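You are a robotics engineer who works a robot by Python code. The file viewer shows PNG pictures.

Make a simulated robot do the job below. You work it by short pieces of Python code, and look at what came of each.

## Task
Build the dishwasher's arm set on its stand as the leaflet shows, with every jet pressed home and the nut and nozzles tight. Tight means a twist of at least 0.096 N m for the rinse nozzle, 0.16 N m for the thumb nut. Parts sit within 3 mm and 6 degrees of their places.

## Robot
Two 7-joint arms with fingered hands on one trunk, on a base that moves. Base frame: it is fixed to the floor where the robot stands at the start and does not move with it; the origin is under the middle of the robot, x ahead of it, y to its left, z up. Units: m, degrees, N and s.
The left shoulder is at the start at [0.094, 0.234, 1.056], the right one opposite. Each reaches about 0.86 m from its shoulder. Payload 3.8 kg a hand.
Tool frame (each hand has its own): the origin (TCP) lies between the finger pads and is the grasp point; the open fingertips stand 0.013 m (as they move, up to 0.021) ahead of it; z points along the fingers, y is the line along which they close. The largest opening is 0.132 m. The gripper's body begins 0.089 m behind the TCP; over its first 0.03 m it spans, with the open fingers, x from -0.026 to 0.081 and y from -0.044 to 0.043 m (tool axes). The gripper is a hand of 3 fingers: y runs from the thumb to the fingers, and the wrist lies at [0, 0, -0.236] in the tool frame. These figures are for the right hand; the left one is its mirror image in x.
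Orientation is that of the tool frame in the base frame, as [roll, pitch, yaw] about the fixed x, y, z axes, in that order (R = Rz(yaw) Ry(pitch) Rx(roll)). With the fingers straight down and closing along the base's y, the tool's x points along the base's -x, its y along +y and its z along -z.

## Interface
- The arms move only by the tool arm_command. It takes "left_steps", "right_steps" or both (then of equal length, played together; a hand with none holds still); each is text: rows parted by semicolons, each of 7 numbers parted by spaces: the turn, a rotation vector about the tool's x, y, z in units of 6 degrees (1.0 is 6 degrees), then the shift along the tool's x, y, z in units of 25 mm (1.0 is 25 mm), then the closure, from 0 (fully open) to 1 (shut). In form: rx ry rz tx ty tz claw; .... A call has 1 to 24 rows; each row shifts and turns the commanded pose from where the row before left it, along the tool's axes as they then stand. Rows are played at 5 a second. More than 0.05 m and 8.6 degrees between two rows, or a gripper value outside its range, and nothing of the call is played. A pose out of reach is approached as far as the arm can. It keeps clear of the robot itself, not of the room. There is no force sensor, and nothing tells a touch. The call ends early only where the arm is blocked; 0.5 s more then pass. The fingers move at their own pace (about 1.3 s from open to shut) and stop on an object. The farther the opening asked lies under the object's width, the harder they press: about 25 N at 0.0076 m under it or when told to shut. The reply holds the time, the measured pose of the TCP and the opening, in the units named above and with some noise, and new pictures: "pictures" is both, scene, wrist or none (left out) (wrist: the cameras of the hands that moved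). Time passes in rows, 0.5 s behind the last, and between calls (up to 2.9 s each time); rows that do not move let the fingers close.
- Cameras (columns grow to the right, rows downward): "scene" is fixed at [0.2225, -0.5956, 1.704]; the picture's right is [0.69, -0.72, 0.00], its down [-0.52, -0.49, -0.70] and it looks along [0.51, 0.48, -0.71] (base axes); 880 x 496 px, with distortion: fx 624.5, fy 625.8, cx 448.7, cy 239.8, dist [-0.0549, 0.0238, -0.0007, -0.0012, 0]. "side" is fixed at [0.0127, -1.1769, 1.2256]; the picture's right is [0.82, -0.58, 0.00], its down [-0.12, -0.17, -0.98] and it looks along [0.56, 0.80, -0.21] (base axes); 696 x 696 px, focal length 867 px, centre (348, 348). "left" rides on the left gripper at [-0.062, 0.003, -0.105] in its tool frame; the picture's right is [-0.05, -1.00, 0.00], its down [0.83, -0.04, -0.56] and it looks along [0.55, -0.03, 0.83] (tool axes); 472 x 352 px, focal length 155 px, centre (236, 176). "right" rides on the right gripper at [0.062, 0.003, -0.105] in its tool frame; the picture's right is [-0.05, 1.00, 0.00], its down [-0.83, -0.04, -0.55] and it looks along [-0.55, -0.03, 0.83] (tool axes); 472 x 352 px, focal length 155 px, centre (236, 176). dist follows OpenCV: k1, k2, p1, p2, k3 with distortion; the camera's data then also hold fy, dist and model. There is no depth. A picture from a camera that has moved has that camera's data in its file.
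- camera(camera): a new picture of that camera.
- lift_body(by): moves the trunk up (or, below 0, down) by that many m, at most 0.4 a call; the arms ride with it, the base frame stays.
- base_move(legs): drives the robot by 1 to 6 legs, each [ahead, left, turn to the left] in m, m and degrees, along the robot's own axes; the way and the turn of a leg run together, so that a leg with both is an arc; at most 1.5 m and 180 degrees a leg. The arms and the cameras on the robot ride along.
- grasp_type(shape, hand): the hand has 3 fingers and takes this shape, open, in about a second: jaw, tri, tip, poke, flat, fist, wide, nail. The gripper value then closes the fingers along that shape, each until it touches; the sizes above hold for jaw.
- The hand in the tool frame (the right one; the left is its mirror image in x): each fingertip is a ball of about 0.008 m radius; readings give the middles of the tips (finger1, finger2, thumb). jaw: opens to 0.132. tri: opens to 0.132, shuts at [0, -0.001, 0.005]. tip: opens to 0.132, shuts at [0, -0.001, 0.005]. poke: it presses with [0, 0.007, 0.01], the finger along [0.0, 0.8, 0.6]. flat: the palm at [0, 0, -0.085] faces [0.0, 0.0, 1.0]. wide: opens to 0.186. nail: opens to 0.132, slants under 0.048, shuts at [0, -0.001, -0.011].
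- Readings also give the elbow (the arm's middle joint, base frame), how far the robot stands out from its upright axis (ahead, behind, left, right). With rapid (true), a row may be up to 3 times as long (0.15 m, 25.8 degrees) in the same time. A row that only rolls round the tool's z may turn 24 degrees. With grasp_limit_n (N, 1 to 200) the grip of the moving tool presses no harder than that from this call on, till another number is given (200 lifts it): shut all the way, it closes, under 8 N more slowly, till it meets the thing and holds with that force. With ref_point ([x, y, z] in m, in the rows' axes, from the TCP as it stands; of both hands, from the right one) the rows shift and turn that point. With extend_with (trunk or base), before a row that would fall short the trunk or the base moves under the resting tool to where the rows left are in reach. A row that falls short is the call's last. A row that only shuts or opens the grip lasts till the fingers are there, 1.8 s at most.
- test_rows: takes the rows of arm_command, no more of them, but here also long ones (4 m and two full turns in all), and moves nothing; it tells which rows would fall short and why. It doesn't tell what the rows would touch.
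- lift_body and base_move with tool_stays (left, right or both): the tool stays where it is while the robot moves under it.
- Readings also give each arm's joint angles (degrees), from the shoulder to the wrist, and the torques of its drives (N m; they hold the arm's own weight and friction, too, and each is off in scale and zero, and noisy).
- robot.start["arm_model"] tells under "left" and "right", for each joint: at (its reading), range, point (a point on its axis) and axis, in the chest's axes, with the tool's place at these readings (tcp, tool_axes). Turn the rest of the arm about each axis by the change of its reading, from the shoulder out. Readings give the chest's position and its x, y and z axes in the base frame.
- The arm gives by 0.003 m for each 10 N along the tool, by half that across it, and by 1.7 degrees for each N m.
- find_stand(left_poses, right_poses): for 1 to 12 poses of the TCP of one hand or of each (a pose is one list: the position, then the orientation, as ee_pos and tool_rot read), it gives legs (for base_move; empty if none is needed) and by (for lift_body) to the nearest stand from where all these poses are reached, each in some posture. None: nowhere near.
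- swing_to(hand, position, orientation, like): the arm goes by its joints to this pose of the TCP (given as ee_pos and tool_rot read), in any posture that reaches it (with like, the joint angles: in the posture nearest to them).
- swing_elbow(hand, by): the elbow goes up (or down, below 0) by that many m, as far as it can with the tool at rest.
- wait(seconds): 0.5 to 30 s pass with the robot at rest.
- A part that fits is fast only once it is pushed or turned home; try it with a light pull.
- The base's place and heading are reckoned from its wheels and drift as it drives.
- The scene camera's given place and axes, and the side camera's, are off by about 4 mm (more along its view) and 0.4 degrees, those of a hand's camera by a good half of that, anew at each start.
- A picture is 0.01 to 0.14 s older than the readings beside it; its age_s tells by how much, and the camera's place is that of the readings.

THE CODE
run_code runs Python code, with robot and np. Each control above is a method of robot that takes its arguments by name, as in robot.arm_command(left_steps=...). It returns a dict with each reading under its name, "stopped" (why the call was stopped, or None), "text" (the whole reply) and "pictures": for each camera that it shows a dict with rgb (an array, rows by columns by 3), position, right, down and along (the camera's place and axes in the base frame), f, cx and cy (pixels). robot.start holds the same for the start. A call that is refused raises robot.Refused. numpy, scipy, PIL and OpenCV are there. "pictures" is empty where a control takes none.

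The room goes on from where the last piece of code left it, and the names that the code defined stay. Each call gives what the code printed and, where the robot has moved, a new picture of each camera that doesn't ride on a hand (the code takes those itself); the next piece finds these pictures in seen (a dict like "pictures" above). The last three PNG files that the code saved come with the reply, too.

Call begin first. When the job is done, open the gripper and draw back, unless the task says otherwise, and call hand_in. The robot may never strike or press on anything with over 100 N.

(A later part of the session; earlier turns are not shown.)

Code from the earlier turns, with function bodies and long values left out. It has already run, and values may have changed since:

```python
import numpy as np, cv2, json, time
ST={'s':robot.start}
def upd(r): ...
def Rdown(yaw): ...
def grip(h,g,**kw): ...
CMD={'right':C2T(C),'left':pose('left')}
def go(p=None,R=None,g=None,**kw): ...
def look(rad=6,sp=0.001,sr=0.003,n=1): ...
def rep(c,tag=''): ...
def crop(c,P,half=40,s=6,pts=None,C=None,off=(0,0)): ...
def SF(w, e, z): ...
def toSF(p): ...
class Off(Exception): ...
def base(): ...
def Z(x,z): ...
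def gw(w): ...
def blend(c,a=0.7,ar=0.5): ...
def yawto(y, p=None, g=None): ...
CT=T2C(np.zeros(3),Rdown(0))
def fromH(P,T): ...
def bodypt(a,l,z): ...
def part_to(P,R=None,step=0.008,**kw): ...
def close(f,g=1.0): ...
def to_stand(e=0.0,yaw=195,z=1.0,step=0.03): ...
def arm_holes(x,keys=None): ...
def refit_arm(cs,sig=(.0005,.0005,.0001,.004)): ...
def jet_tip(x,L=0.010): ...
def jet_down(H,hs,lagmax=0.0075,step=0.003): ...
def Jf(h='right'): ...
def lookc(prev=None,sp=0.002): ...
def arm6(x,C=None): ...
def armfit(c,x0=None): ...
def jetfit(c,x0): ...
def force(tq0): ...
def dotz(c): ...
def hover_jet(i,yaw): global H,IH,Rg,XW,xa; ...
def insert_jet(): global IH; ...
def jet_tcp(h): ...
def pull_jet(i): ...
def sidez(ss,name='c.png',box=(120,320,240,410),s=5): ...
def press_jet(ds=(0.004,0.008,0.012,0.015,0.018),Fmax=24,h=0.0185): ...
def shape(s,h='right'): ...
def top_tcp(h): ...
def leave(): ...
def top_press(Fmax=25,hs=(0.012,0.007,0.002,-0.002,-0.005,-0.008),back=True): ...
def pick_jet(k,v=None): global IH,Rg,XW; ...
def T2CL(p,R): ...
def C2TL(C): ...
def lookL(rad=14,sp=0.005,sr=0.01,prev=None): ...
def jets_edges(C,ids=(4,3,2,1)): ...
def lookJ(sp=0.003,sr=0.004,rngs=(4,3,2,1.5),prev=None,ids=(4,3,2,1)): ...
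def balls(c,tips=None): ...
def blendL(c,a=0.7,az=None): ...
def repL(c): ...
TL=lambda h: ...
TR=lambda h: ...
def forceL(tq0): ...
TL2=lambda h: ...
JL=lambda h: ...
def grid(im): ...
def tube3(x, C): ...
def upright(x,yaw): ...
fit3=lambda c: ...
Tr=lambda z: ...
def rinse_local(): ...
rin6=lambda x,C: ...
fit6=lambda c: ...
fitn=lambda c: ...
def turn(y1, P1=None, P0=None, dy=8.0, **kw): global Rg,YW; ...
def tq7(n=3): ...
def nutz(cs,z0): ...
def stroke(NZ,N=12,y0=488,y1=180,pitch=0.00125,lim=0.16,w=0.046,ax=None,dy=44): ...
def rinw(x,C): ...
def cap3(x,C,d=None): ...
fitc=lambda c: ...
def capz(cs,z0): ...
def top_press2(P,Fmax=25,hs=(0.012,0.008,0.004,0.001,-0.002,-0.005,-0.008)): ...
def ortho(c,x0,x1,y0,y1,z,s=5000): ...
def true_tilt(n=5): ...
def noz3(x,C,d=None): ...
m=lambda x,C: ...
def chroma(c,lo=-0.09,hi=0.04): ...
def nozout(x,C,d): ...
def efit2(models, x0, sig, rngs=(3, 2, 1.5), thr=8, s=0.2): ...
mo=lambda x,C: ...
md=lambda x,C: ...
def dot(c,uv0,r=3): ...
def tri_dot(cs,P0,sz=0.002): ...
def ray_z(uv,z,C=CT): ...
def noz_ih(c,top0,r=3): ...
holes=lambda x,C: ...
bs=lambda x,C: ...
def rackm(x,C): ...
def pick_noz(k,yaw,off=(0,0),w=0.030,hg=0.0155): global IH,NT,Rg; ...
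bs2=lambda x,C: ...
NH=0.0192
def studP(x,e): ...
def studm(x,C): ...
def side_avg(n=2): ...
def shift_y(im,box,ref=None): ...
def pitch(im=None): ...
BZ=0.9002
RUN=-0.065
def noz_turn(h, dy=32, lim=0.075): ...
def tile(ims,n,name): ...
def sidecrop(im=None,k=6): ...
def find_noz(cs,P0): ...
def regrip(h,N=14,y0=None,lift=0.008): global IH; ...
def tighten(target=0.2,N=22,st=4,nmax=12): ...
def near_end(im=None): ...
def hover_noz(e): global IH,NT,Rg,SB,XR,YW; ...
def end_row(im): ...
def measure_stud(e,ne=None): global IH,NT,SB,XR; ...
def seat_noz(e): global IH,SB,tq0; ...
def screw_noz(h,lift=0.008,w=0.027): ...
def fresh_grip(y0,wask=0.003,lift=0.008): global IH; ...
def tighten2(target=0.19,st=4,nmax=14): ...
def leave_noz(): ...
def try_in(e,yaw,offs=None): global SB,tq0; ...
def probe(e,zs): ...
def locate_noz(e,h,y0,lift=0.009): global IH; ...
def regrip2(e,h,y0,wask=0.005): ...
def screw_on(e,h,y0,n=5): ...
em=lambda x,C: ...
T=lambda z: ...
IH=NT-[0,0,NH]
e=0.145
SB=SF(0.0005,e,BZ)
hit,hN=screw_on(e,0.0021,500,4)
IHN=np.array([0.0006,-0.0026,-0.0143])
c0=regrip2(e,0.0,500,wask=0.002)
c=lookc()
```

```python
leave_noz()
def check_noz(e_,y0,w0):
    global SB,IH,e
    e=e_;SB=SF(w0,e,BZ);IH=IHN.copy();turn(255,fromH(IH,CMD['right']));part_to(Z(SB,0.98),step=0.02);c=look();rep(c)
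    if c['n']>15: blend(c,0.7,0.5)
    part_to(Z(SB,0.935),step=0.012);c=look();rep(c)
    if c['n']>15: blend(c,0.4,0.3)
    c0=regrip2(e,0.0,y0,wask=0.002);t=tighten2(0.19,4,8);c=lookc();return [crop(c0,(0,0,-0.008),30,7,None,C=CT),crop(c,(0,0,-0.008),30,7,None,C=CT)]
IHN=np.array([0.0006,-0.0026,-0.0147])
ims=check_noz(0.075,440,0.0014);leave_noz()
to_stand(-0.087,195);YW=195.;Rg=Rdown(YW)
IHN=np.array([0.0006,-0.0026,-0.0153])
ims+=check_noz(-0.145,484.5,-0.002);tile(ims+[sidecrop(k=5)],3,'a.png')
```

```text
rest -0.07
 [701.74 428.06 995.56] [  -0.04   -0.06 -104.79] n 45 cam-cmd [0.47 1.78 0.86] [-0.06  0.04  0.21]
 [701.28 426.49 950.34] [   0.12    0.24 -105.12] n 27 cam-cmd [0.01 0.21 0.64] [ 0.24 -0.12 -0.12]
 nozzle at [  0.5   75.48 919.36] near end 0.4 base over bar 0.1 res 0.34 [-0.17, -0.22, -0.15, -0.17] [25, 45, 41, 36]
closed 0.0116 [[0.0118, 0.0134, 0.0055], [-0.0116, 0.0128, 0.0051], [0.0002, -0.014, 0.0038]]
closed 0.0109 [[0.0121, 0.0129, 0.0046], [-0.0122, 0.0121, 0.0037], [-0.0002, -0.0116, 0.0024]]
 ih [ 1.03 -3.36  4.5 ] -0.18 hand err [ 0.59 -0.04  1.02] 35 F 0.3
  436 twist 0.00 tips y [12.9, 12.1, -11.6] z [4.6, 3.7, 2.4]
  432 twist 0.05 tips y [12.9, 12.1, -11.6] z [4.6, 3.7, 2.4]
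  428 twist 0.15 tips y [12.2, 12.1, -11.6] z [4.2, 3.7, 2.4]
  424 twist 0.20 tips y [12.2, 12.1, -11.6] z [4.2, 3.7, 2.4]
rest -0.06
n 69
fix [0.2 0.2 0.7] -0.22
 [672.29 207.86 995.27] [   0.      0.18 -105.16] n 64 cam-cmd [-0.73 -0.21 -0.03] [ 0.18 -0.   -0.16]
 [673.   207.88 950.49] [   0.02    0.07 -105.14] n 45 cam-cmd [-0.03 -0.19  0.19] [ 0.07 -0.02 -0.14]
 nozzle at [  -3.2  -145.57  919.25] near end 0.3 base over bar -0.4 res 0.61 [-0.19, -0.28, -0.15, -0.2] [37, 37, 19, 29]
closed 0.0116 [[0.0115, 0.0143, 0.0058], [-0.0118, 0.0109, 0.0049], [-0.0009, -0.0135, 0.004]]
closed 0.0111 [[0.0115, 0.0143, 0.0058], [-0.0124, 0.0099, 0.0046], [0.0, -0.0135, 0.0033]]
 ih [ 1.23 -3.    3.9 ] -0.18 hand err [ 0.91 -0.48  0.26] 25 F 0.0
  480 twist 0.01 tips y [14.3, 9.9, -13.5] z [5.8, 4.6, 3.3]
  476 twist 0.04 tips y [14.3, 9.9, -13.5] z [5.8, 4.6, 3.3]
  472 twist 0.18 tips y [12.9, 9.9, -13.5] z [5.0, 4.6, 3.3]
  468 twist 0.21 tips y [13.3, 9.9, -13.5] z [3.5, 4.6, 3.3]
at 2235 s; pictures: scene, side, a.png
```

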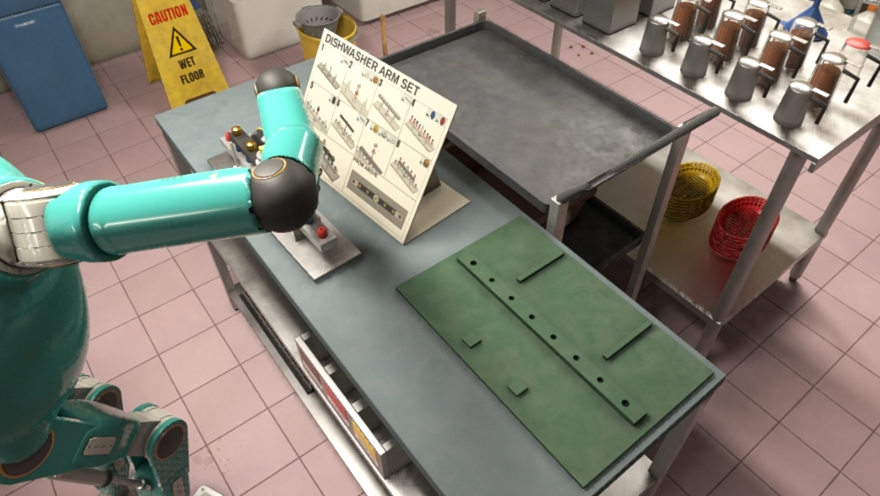

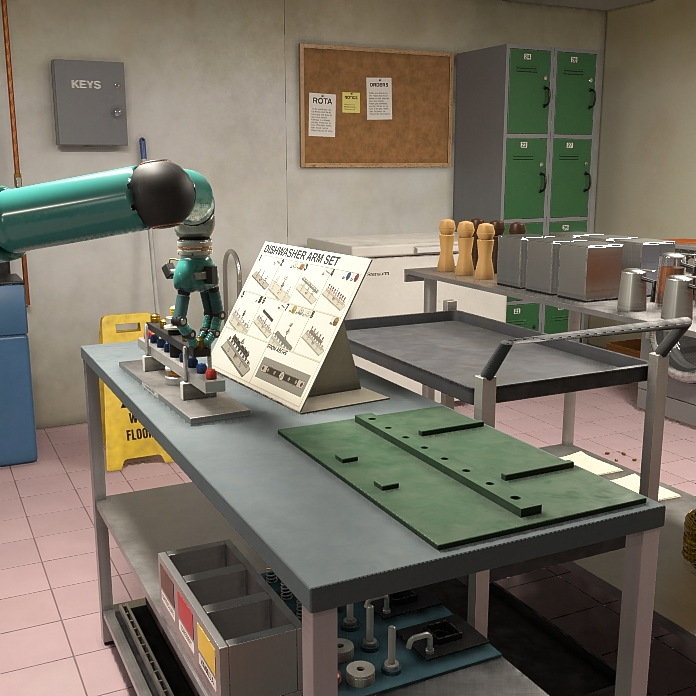

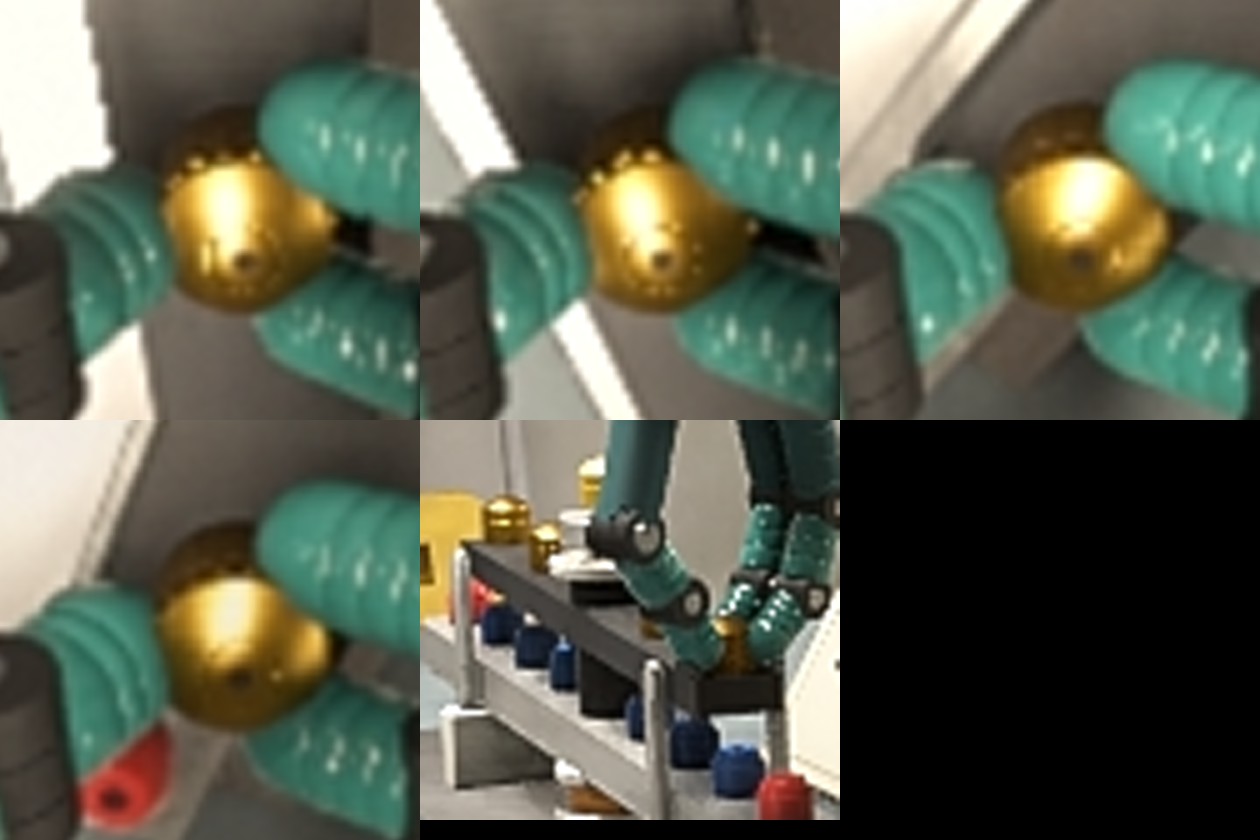

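```python
go(CMD['right'][0]+[0,0,0.0015],step=0.002,tol=0.012);grip('right',gw(0.024),grasp_limit_n=10)
IHN=np.array([-0.0002,-0.0026,-0.0160]);SB=SF(-0.002,e,BZ)
P=locate_noz(e,0.0,484.5);part_to(P-[0,0,NH],step=0.003);close(8)
d=SF(0.0004,e,0)-SF(toSF(P)[0],e,0);go(CMD['right'][0]+d,step=0.001,tol=0.012);grip('right',gw(0.026))
SB=SF(0,e,BZ);P=locate_noz(e,0.0,435,lift=0.012)
go(Z(CMD['right'][0],0.995),step=0.012);tile([sidecrop(k=8)],1,'a.png')
```

```text
nozzle at [  -2.15 -145.55  919.5 ] near end 0.4 base over bar -0.2 res 0.45 [-0.16, -0.28, -0.18, -0.18] [38, 36, 20, 30]
closed 0.0128 [[0.0118, 0.0137, 0.0046], [-0.0113, 0.0126, 0.0053], [0.0004, -0.0142, 0.0038]]
 nozzle at [   0.2  -145.72  919.41] near end 0.3 base over bar -0.3 res 0.34 [-0.17, -0.25, -0.16] [42, 37, 20]
at 2278 s; pictures: scene, side, a.png
```

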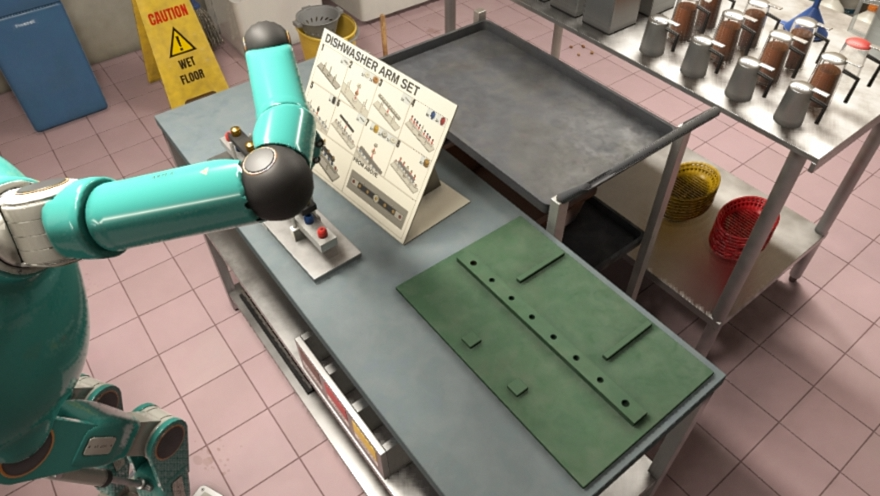

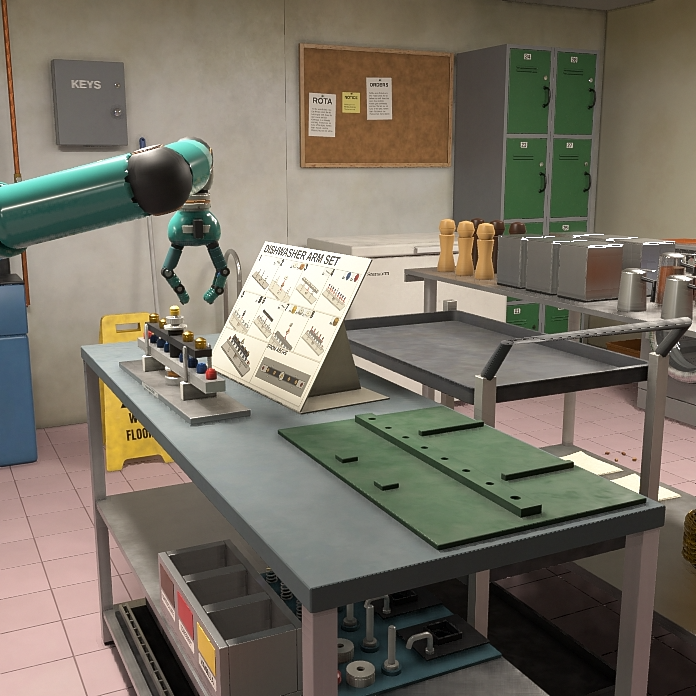

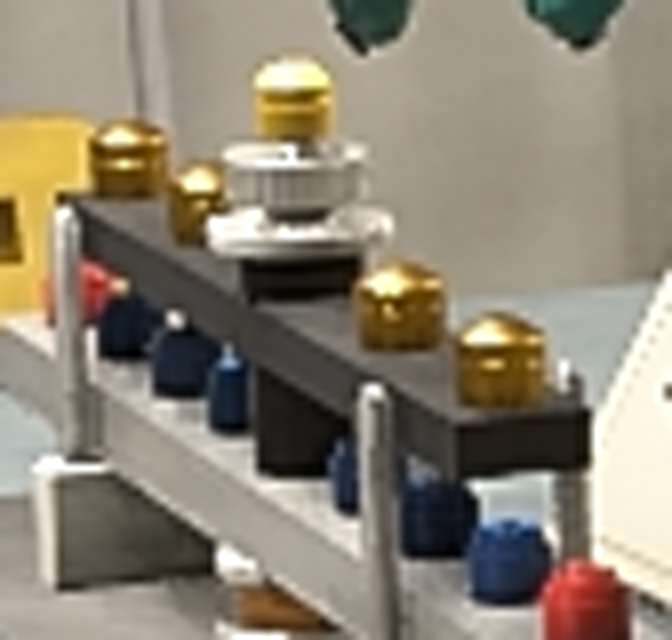

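```python
IH=np.array([0,-0.0019,-0.0003]);turn(262,fromH(IH,CMD['right']));grip('right',gw(0.048))
part_to(SF(0,0,0.99),step=0.02);c=look();rep(c);blend(c,0.7,0.5)
part_to(SF(0,0,0.955),step=0.01);c=look();rep(c);blend(c,0.4,0.3);print('cap base',capz([c],0.938))
tq0=np.array(ST['s']['right_joint torques']);part_to(SF(0,0,0.9333),step=0.004);c0=look();rep(c0,'F %.1f'%force(tq0))
if np.linalg.norm(c0['T'][0]-CMD['right'][0])>0.002: raise Off('off')
close(18);print('rest %.2f'%(tq7(2)-RUN))
for k in range(8):
    turn(YW-2,tol=0.012);t=tq7(2)-RUN;print(YW,'twist %.2f'%t)
    if t>0.22: break
c1=lookc();grip('right',gw(0.048));go(Z(CMD['right'][0],0.97),step=0.006);go(Z(CMD['right'][0],1.0),step=0.015)
tile([crop(c0,(0,0,0.005),40,7,None,C=CT),crop(c1,(0,0,0.005),40,7,None,C=CT)],2,'a.png')
```

```text
[690.73 352.24 989.76] [  0.02  -0.22 -98.03] n 49 cam-cmd [ 0.11  0.5  -0.54] [-0.22 -0.02 -0.03]
 [691.28 351.61 954.55] [  0.    -0.2  -98.03] n 39 cam-cmd [ 0.66 -0.14 -0.75] [-0.2  -0.   -0.03]
cap base (np.float64(0.9384739426100979), (68, 0.217))
F 0.1 [691.6  351.5  933.12] [ -0.02  -0.18 -98.01] n 31 cam-cmd [ 0.98 -0.24 -0.48] [-0.18  0.02 -0.01]
closed 0.0254 [[0.0121, 0.021, 0.0043], [-0.0125, 0.022, 0.0045], [-0.0004, -0.0189, 0.0033]]
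rest -0.10
260 twist 0.01
258 twist 0.12
256 twist 0.20
254 twist 0.24
at 2300 s; pictures: scene, side, a.png
```

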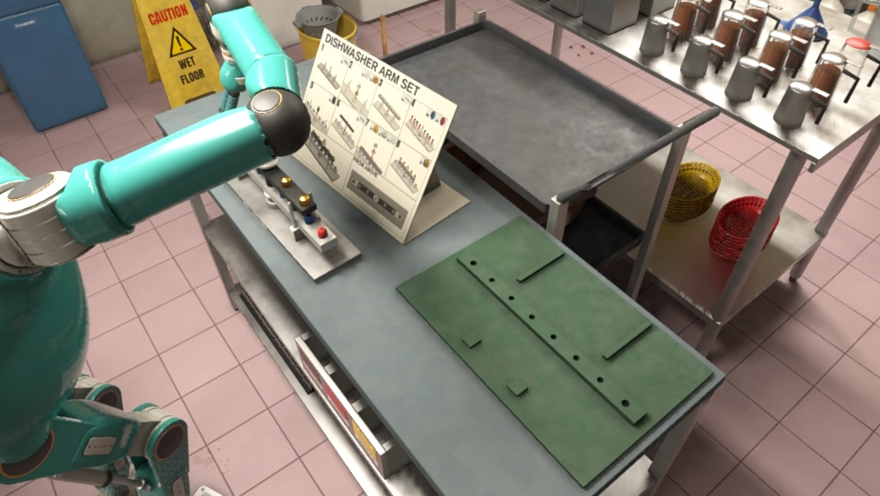

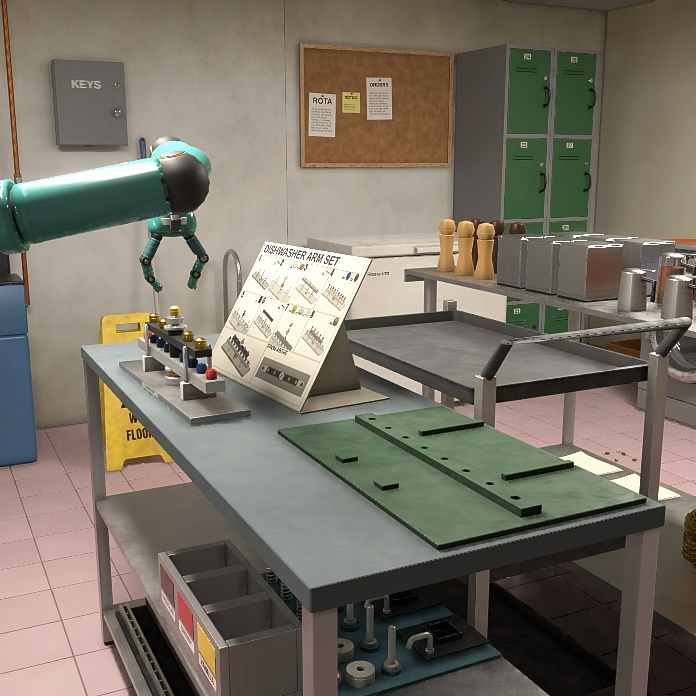

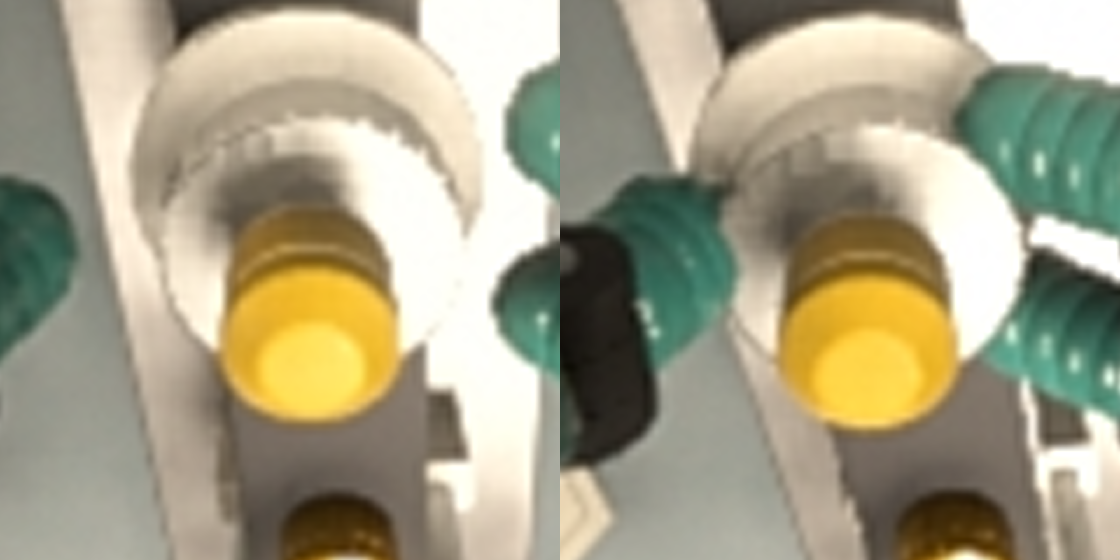

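```python
r=robot.wait(seconds=0.5)
print(r['text'])
im=robot.camera(camera='right')['pictures']['right']['rgb']
from PIL import Image
Image.fromarray(im).resize((944,704)).save('w.png')
try:
    tile([sidecrop(k=8)],1,'a.png')
except Exception as e:
    print('err',e)
```

```text
time_s: 2300.9
left_ee_pos: [0.1562, 0.8776, 1.0873]
left_tool_rot: [180.0, 0.2, -152.3]
left_opening: 0.0646
left_shape: jaw
left_fingertips: [[-0.0115, 0.0397, 0.0051], [0.0128, 0.0412, 0.0049], [-0.0004, -0.0419, 0.004]]
left_joint angles: [107.3, 132.6, -60.5, 128.1, -56.3, 103.5, -63.0]
left_joint torques: [0.77, -1.18, 3.66, -1.94, -0.21, -0.02, -0.08]
left_elbow: [-0.1295, 0.8504, 1.2386]
right_ee_pos: [0.6747, 0.4117, 1.0002]
right_tool_rot: [180.0, -0.1, -98.6]
right_opening: 0.0481
right_shape: jaw
right_fingertips: [[0.0118, 0.0322, 0.0056], [-0.0112, 0.0322, 0.0051], [-0.0006, -0.0327, 0.0047]]
right_joint angles: [106.5, 72.0, -67.3, 100.7, -78.2, 97.0, 90.4]
right_joint torques: [14.41, 2.71, 4.91, -2.1, 0.02, 0.13, -0.14]
right_elbow: [0.6034, 0.1226, 1.1924]
trunk travel left (down, up): [-0.42, 0.061]
robot x, y, heading: [0.1228, 0.3847, 27.7]
stands out: [0.564, 0.28, 0.607, 0.518]
chest position: [0.148, 0.3959, 1.123]
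chest axes: [[0.8285, 0.4332, -0.3549], [-0.4633, 0.8862, 0.0], [0.3145, 0.1644, 0.9349]]
at 2301 s; pictures: scene, side, w.png, a.png
```

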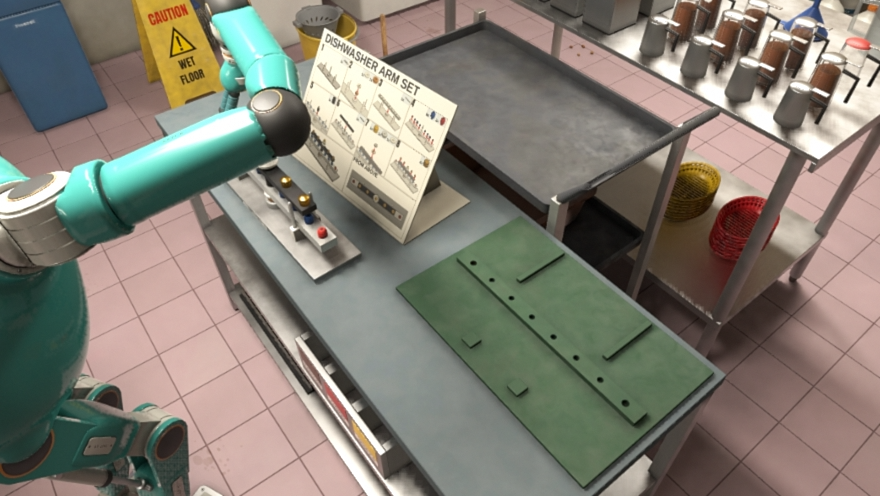

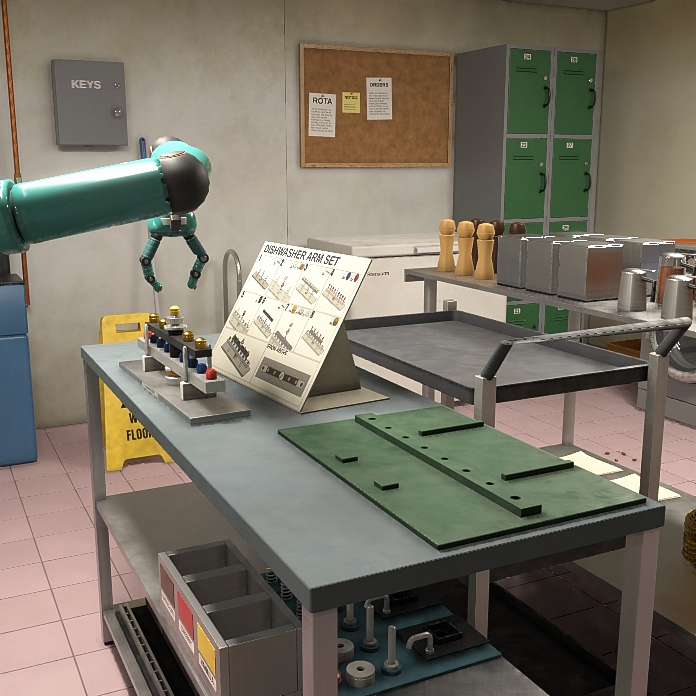

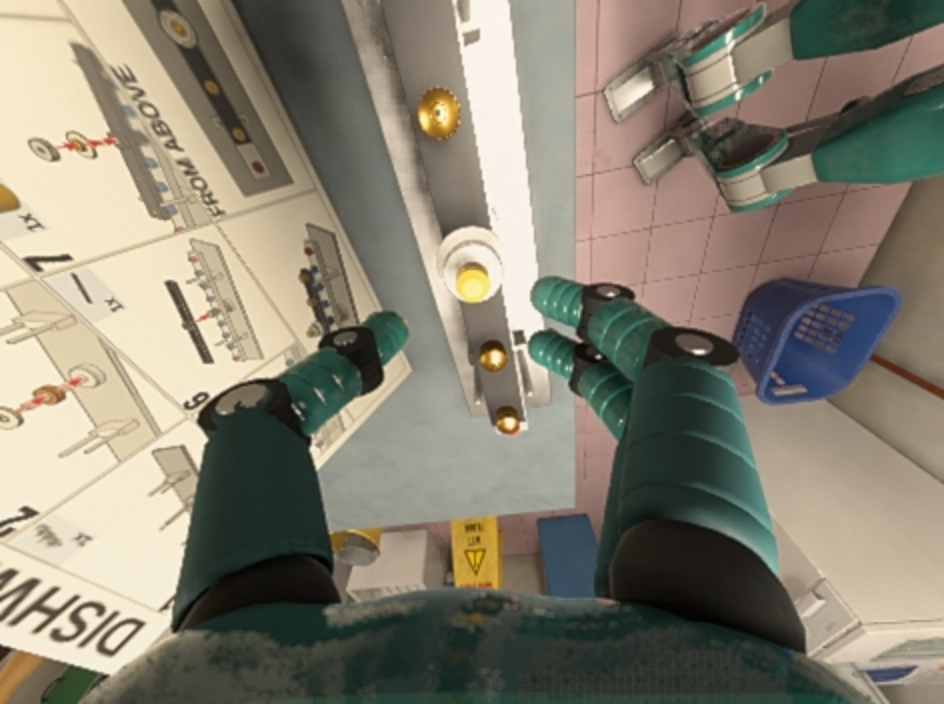

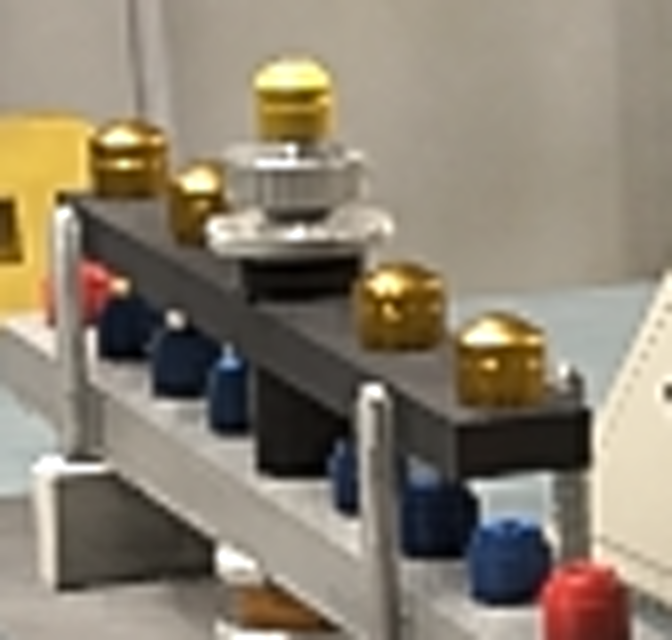

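```python
print(CMD['right'])
r=robot.arm_command(right_steps="0 0 0 0 0 -1 0.63; 0 0 0 0 0 -1 0.63; 0 0 0 0 0 -1 0.63")
print(r['right_ee_pos'],r['right_tool_rot'],r['right_opening'],r['stopped'])
```

```text
(array([0.6906, 0.3515, 1.    ]), array([[-0.2756, -0.9613, -0.    ],
       [-0.9613,  0.2756,  0.    ],
       [ 0.    , -0.    , -1.    ]]))
[0.6745, 0.4118, 1.075] [180.0, -0.1, -98.6] 0.0489 None
at 2302 s; pictures: scene, side
```

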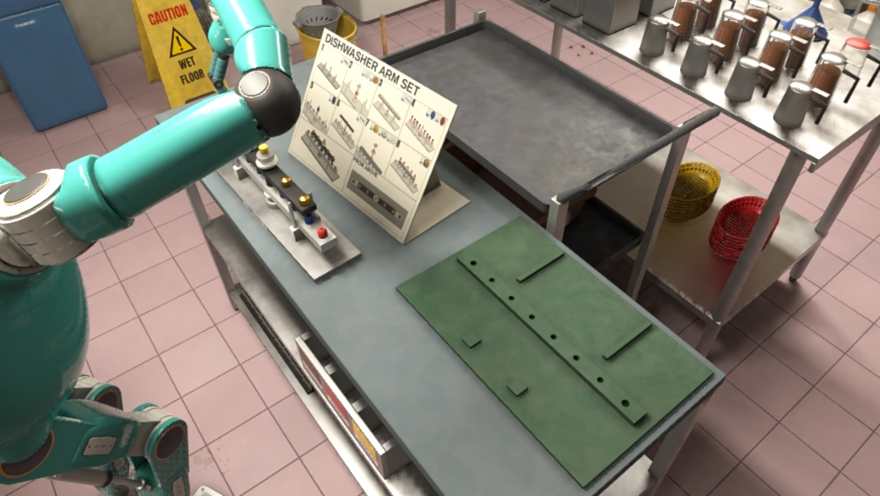

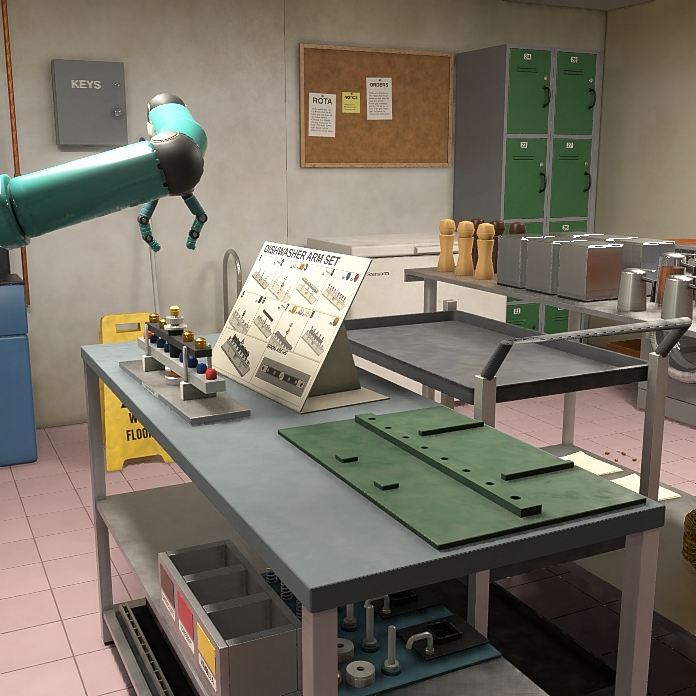

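```python
upd(r)
CMD['right']=(CMD['right'][0]+np.array([0,0,0.075]),CMD['right'][1])
print(CMD['right'][0], base(), bodypt(0.30,-0.35,1.08))
grip('right',0); grip('left',0)
r=yawto(195,bodypt(0.30,-0.35,1.08))
r=robot.wait(seconds=1.0)
print(r['text'])
tile([sidecrop(k=8)],1,'a.png')
```

```text
[0.6906 0.3515 1.075 ] (np.float64(0.14093076633566426), np.float64(0.3971293126460374), np.float64(20.005978031815197)) [0.5426 0.1709 1.08  ]
time_s: 2307.4
left_ee_pos: [0.1562, 0.8776, 1.0872]
left_tool_rot: [180.0, 0.2, -152.3]
left_opening: 0.1311
left_shape: jaw
left_fingertips: [[-0.011, 0.0746, 0.0051], [0.0117, 0.0736, 0.0052], [-0.0004, -0.0751, 0.0037]]
left_joint angles: [107.3, 132.6, -60.5, 128.1, -56.3, 103.5, -63.0]
left_joint torques: [0.4, -1.1, 3.63, -1.9, -0.16, -0.04, -0.09]
left_elbow: [-0.1308, 0.8498, 1.239]
right_ee_pos: [0.5513, 0.2153, 1.079]
right_tool_rot: [179.9, 0.1, -157.6]
right_opening: 0.1311
right_shape: jaw
right_fingertips: [[0.0124, 0.0743, 0.0046], [-0.0116, 0.074, 0.0054], [0.0001, -0.0751, 0.0042]]
right_joint angles: [110.0, 115.4, -58.4, 130.9, -56.1, 101.7, 142.2]
right_joint torques: [3.79, 0.53, 3.56, -4.11, 0.02, 0.07, -0.13]
right_elbow: [0.4507, -0.0568, 1.238]
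trunk travel left (down, up): [-0.42, 0.061]
robot x, y, heading: [0.1228, 0.3847, 27.7]
stands out: [0.35, 0.28, 0.607, 0.617]
chest position: [0.148, 0.396, 1.123]
chest axes: [[0.8285, 0.4332, -0.3549], [-0.4633, 0.8862, 0.0], [0.3145, 0.1644, 0.9349]]
at 2307 s; pictures: scene, side, a.png
```

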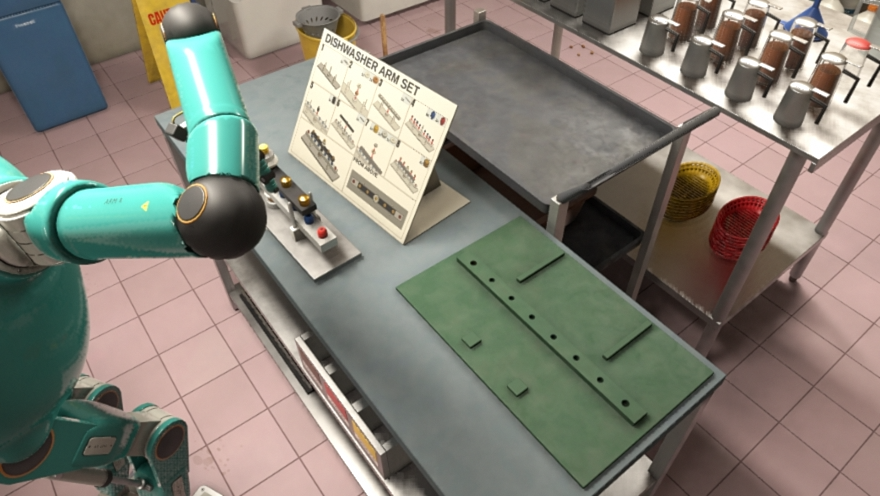

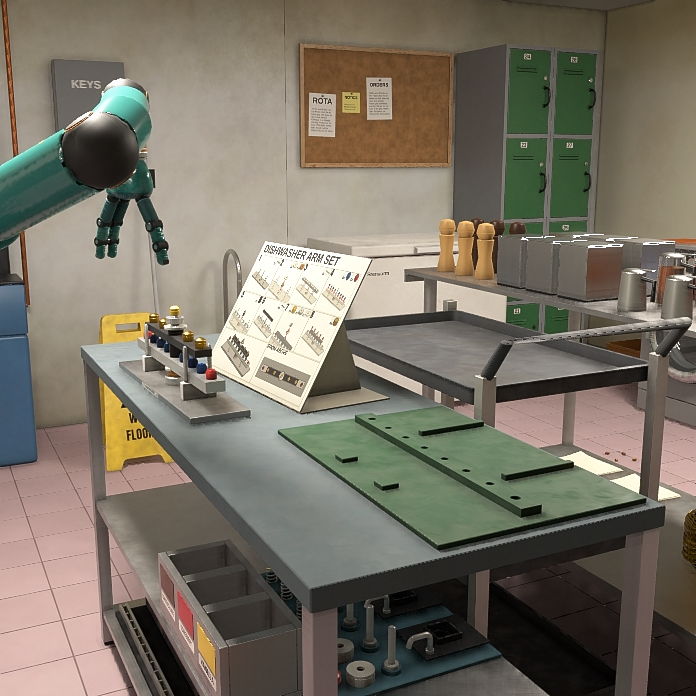

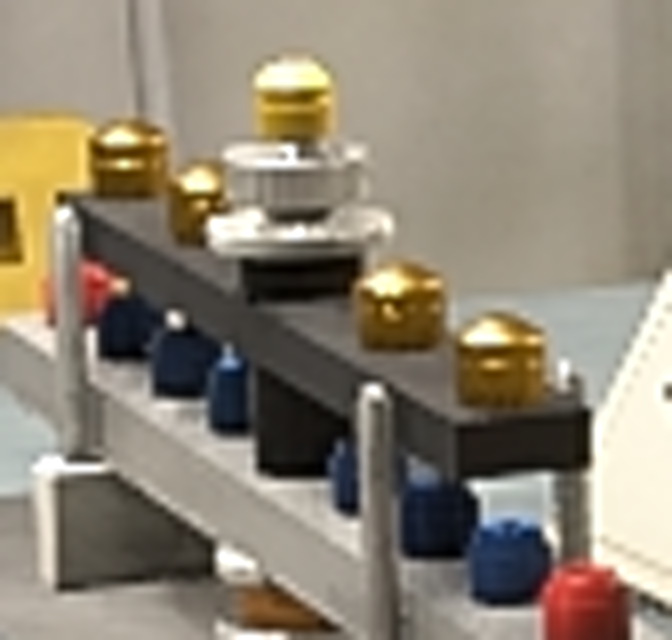

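Request:
hand_in()

```text
Handed in.
```

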